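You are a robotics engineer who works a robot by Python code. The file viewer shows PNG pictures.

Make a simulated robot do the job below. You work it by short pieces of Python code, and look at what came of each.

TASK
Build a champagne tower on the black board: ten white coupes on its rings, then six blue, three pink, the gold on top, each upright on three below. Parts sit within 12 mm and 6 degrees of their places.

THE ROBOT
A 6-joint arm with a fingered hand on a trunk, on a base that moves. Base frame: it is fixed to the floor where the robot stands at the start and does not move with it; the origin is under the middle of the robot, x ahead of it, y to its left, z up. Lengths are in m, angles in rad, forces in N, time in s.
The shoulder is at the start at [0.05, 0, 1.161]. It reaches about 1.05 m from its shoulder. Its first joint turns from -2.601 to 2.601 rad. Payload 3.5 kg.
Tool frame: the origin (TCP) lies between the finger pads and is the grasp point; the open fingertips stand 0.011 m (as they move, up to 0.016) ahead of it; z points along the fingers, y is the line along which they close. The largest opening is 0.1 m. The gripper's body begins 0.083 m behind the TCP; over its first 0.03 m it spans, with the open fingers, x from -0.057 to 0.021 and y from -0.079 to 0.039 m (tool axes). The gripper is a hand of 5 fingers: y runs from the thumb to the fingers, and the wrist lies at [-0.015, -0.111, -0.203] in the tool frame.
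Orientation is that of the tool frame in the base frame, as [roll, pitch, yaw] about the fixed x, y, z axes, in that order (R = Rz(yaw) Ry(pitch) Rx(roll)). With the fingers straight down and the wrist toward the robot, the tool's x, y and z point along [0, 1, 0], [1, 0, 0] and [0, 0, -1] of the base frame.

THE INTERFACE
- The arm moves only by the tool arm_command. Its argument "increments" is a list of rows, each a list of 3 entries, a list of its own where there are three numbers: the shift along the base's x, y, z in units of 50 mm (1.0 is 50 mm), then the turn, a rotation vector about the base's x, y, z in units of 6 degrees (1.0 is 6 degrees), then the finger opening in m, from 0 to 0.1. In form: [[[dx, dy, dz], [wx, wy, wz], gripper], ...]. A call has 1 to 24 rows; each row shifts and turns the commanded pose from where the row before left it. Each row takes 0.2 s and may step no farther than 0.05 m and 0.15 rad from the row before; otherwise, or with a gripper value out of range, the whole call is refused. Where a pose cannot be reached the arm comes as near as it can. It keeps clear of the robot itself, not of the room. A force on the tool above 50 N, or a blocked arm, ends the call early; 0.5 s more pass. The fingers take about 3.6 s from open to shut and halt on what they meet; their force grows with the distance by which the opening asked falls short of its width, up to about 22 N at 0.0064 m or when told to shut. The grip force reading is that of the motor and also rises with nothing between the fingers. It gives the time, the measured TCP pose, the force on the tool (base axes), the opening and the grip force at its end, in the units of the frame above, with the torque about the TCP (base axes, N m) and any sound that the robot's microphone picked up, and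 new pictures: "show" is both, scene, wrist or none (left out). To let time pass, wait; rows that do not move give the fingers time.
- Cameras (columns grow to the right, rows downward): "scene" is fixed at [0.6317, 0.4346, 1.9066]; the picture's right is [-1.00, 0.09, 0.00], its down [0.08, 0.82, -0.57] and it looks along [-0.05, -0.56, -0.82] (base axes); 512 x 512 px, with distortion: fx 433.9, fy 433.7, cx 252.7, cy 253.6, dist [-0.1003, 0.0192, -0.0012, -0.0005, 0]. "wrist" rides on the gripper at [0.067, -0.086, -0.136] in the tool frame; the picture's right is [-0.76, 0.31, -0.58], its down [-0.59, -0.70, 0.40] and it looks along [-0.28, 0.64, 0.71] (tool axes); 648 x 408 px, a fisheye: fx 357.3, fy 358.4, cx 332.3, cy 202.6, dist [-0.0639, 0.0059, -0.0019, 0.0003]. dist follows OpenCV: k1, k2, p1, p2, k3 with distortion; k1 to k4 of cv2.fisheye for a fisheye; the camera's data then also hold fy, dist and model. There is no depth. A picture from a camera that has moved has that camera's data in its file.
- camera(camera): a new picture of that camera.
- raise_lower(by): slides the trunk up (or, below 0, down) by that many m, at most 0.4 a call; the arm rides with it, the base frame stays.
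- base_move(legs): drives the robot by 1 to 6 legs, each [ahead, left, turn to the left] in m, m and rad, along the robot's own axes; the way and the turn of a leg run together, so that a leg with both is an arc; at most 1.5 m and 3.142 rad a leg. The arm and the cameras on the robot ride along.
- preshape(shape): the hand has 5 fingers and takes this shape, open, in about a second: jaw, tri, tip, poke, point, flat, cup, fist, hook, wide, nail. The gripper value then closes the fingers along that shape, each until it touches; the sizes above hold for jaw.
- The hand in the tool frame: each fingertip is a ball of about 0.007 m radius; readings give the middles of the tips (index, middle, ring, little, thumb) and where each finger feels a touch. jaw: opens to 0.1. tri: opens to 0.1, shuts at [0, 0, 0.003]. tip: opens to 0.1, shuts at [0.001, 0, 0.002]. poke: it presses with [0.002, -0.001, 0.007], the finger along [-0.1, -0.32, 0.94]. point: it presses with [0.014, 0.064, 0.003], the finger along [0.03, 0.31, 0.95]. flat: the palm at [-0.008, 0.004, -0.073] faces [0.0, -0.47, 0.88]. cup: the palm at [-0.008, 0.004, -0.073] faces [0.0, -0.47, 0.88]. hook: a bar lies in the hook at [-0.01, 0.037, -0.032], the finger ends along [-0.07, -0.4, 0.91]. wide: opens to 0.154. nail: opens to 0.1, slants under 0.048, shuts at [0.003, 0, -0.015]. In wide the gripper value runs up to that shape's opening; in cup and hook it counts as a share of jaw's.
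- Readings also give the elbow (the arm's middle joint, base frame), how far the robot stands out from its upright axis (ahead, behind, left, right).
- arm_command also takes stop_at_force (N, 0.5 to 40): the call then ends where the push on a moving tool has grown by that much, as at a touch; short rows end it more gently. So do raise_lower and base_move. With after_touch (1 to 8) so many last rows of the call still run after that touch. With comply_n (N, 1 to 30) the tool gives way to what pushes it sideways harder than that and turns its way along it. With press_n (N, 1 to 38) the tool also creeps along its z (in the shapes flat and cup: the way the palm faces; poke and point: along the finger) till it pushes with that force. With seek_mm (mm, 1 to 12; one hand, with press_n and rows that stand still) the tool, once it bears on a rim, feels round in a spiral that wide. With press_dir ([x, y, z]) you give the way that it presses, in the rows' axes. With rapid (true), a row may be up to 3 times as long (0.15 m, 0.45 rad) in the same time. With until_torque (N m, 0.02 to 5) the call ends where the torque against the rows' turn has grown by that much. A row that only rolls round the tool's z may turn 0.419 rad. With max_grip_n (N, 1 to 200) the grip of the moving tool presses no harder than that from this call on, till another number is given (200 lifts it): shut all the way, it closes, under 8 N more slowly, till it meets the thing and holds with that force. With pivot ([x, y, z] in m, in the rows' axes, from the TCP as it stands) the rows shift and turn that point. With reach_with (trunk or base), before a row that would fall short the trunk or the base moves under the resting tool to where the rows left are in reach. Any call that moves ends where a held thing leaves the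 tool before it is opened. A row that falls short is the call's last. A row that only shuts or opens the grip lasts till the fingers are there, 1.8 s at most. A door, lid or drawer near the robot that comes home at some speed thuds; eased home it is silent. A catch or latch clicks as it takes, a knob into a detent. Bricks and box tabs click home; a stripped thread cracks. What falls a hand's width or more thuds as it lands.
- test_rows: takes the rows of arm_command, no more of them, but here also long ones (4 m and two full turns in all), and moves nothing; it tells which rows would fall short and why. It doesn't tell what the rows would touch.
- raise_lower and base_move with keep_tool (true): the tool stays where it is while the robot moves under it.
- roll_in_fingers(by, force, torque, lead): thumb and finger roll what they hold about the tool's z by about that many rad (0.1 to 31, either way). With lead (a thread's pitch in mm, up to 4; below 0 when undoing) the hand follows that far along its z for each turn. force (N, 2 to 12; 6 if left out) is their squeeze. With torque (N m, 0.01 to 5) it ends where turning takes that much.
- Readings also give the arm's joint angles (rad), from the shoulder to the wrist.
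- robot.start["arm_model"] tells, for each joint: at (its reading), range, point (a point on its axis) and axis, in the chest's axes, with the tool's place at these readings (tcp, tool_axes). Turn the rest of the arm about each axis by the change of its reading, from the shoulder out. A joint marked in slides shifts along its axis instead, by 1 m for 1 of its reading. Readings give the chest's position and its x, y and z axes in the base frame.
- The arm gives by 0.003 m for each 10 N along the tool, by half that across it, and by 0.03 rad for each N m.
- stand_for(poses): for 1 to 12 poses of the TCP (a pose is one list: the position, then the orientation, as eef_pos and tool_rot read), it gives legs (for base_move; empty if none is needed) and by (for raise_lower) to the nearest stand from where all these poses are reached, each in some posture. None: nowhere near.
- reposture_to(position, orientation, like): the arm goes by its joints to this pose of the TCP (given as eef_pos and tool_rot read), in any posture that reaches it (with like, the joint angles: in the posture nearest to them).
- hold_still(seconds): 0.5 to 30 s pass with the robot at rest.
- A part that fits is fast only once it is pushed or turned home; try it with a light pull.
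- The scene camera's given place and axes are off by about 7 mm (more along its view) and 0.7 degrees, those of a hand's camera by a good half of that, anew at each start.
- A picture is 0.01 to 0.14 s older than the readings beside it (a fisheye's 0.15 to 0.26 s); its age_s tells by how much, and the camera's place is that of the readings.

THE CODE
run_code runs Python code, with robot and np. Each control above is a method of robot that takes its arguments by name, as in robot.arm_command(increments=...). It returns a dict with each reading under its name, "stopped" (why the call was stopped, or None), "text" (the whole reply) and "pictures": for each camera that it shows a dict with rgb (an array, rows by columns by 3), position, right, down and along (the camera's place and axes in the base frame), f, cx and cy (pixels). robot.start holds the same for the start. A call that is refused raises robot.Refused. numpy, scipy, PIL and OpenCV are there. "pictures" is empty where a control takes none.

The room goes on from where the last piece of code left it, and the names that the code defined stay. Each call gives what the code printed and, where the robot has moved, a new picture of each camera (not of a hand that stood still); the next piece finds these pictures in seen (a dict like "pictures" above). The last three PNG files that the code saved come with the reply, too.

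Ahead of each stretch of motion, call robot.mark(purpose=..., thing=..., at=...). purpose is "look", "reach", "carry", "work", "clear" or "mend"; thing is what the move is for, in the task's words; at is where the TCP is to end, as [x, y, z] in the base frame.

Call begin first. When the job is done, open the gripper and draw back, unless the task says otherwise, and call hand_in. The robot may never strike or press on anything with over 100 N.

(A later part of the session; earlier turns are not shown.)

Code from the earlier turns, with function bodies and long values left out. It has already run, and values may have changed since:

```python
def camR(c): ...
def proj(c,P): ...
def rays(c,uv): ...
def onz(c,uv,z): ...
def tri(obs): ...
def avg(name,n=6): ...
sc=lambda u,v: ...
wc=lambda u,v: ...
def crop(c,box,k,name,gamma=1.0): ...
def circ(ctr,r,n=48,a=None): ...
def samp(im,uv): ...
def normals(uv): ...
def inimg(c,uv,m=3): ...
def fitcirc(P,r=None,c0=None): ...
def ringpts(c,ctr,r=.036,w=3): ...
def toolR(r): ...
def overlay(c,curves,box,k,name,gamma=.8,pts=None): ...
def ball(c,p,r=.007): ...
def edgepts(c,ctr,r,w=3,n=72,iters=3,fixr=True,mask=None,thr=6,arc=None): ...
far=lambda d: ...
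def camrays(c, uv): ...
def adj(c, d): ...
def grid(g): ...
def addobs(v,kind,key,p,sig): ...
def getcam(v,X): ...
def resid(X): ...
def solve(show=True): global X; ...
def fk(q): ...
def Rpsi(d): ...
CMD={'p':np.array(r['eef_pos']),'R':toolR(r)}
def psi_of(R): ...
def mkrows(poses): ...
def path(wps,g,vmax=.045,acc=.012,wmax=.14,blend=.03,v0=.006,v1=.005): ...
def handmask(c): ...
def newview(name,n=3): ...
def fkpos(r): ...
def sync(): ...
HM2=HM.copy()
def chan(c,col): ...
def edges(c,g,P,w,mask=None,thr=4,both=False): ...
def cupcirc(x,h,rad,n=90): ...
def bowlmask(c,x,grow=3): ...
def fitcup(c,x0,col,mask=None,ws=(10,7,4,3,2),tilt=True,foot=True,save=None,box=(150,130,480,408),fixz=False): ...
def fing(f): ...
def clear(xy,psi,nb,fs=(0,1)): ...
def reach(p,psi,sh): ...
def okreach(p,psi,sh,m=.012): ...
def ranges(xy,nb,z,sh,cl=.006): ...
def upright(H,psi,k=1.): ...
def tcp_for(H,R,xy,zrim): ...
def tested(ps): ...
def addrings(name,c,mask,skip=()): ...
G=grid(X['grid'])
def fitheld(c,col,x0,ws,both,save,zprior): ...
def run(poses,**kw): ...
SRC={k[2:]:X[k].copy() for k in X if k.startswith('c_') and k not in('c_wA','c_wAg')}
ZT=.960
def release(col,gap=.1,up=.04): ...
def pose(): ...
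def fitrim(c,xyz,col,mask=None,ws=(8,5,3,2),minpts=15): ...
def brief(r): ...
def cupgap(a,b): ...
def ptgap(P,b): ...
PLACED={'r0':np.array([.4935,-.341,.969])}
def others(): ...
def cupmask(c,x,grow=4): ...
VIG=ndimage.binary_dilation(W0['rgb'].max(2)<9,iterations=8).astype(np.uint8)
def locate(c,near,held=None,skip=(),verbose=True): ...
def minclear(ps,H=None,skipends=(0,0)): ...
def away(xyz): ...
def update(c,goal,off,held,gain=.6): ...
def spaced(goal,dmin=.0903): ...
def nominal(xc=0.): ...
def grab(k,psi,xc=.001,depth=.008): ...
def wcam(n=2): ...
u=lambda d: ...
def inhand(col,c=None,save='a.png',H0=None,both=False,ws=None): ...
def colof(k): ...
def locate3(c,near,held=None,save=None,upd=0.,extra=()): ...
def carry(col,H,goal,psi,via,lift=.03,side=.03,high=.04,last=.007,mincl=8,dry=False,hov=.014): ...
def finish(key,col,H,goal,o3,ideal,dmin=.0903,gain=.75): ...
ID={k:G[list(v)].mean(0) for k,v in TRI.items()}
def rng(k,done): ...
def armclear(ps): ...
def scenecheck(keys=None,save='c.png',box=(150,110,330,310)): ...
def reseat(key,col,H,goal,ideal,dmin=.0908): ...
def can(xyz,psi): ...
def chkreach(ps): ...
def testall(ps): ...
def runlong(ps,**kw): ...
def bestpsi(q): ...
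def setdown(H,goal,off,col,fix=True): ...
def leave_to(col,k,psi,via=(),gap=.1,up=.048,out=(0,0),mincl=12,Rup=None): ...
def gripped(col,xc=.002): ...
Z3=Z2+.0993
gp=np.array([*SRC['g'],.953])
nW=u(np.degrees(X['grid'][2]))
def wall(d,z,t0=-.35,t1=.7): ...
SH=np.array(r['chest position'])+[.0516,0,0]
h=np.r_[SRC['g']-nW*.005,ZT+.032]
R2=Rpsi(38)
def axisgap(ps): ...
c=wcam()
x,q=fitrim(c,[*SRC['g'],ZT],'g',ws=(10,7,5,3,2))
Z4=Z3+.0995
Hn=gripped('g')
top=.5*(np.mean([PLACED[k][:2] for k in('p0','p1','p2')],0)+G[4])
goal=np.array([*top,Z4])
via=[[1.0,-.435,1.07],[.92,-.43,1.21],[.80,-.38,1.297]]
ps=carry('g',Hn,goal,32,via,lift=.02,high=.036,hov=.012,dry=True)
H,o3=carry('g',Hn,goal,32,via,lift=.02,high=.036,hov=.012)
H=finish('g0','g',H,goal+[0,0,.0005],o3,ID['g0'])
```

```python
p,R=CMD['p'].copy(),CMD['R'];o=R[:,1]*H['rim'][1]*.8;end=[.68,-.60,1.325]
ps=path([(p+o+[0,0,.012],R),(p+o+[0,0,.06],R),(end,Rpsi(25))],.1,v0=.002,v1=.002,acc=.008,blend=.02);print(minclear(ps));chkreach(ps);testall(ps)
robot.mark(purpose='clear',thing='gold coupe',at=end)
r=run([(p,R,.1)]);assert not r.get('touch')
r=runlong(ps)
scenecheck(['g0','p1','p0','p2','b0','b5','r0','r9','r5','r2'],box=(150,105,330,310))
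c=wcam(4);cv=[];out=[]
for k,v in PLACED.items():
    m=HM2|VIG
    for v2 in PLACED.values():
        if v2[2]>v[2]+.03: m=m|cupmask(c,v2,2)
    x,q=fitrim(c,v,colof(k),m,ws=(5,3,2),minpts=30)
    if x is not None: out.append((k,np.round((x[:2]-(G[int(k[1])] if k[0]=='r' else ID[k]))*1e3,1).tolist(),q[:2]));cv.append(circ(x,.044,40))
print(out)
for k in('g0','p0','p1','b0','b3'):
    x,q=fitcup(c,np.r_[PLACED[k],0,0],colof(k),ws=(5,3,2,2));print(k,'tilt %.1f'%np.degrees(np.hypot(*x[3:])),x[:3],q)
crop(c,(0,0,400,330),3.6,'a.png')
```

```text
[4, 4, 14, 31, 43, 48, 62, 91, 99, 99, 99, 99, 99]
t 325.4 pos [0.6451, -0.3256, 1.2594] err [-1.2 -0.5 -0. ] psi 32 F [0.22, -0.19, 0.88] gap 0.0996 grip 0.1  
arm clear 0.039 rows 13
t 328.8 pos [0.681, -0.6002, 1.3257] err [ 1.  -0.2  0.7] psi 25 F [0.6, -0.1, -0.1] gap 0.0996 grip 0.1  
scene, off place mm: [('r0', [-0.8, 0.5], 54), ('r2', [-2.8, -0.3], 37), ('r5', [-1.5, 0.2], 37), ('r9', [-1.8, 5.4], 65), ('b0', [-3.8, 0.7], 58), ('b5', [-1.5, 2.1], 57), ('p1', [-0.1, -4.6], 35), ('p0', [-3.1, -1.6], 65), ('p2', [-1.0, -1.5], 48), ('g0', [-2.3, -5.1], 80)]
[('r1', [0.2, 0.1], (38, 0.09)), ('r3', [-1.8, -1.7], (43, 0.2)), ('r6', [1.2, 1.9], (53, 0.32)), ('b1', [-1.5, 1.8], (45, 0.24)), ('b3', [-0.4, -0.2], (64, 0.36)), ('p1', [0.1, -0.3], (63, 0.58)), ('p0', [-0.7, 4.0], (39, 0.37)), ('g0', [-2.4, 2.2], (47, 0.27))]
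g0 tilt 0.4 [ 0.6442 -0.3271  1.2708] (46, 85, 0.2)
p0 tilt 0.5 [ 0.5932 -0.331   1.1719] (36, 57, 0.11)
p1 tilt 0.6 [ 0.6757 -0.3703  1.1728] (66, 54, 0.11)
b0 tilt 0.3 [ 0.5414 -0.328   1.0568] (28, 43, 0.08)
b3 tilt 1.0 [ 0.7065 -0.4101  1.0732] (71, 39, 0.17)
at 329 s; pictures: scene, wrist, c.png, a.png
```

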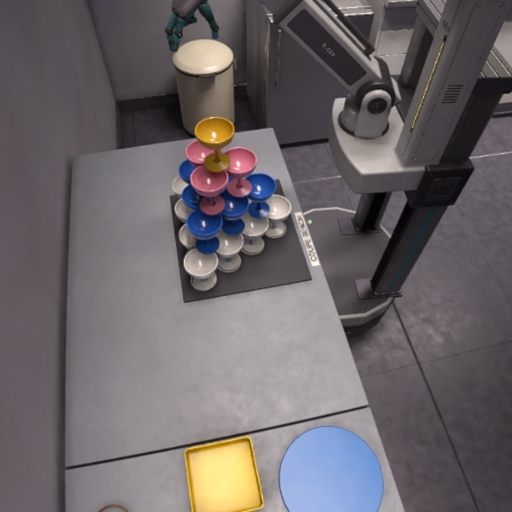

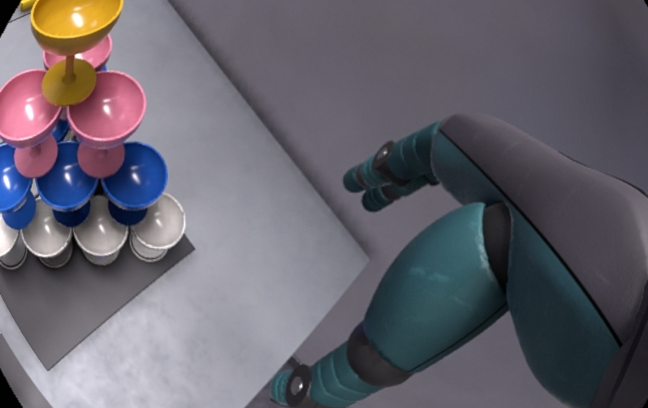

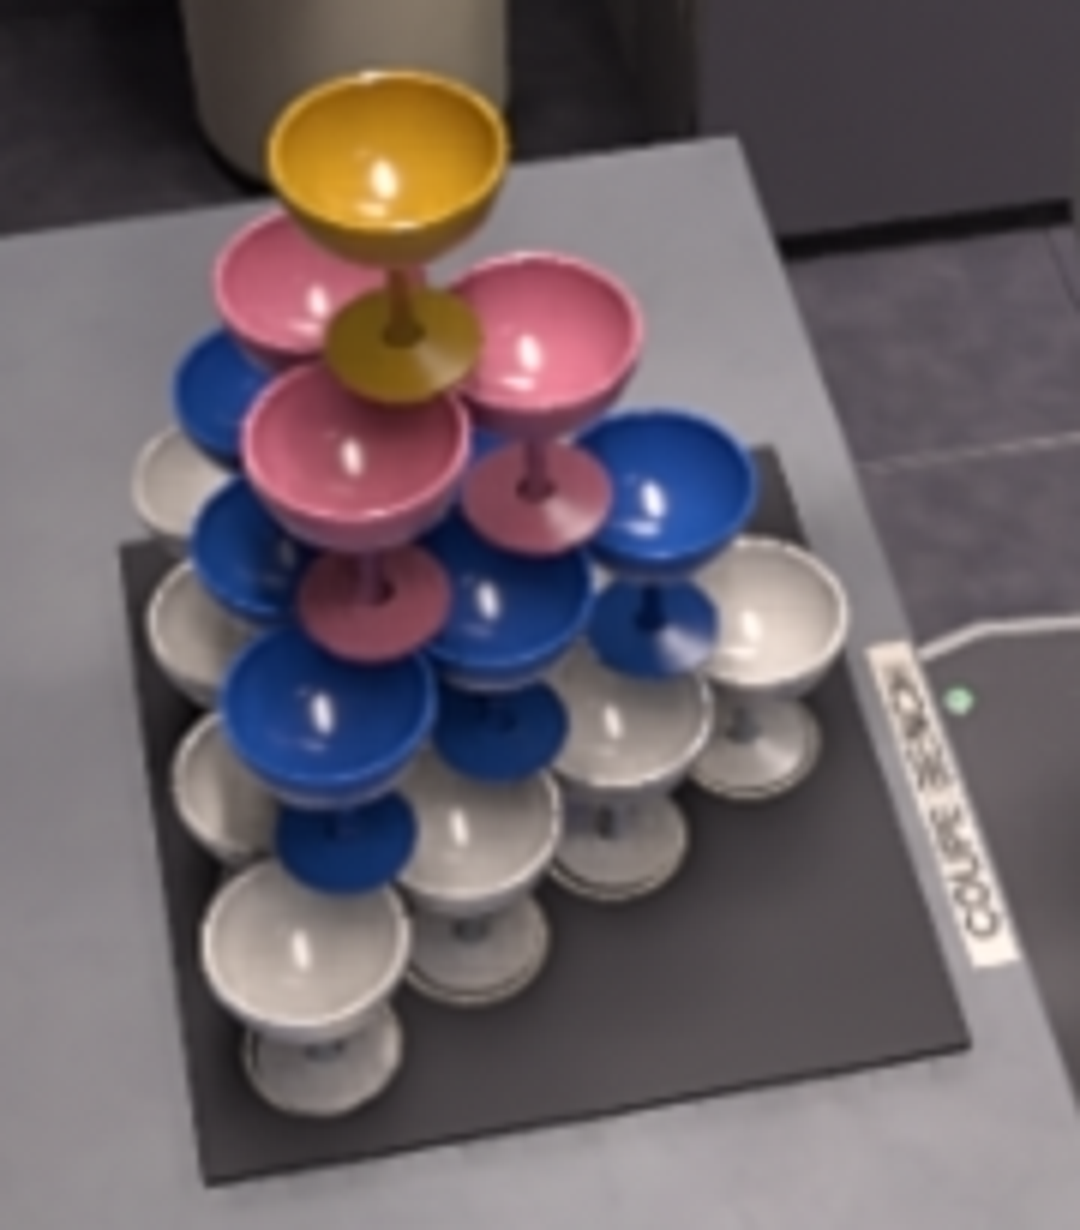

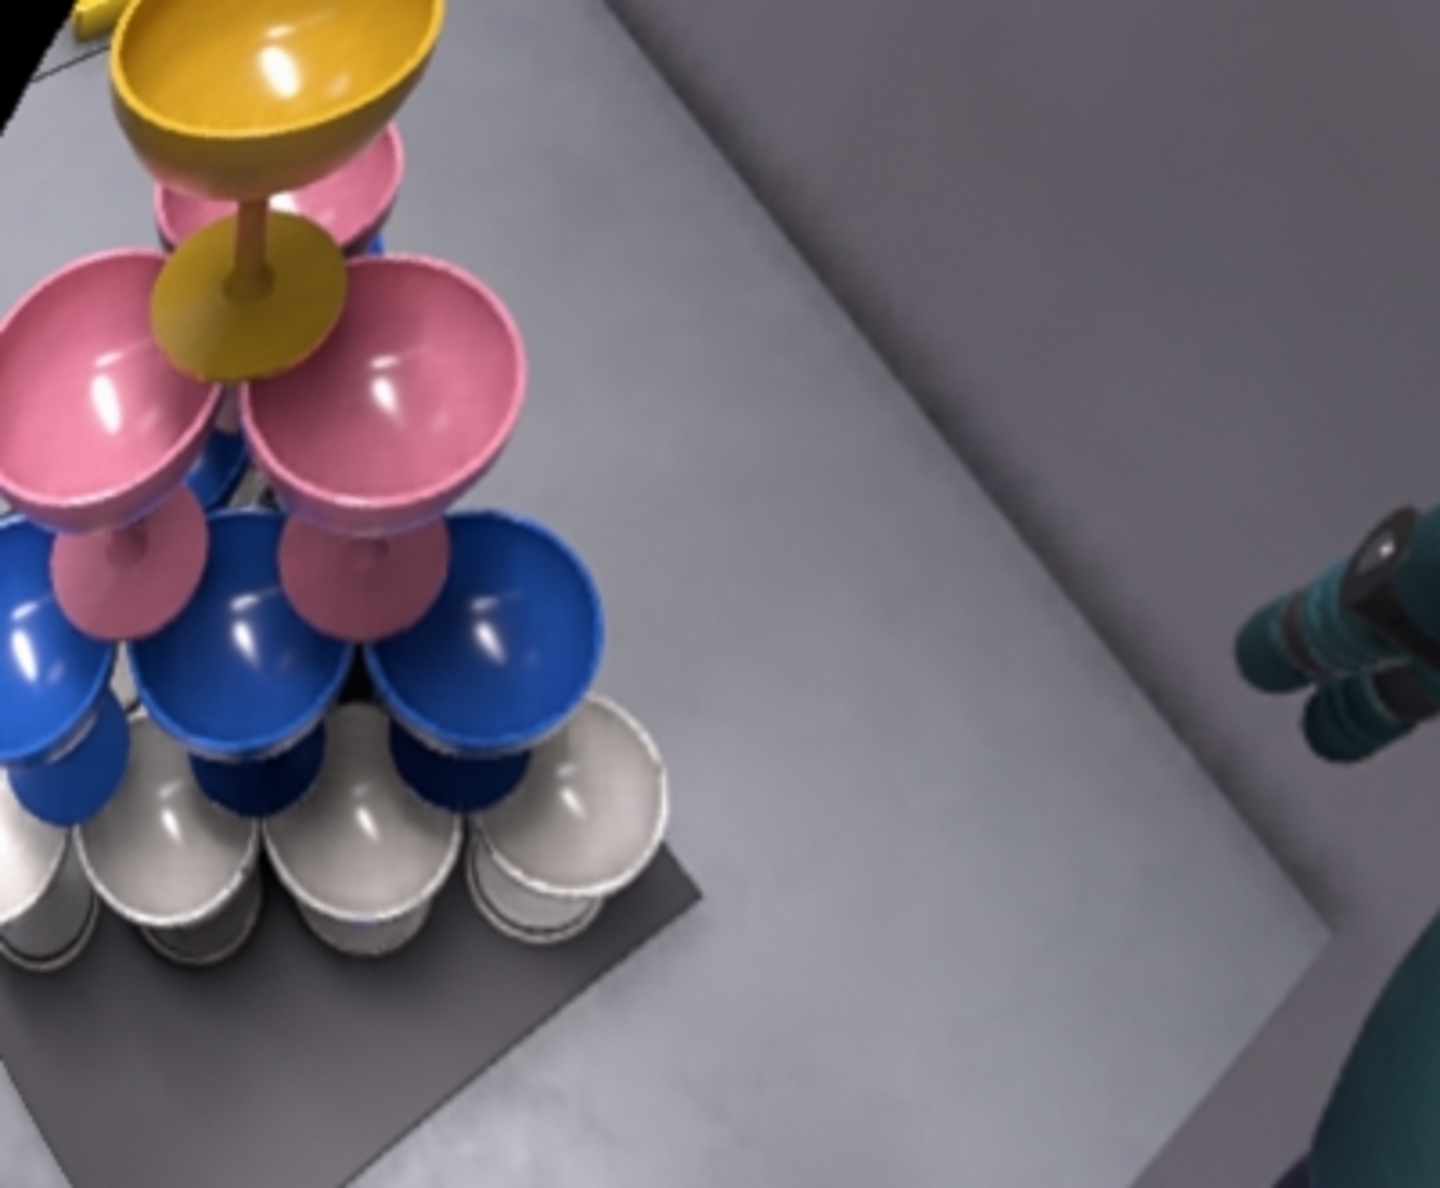

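Request:
hand_in()

```text
Handed in.
```

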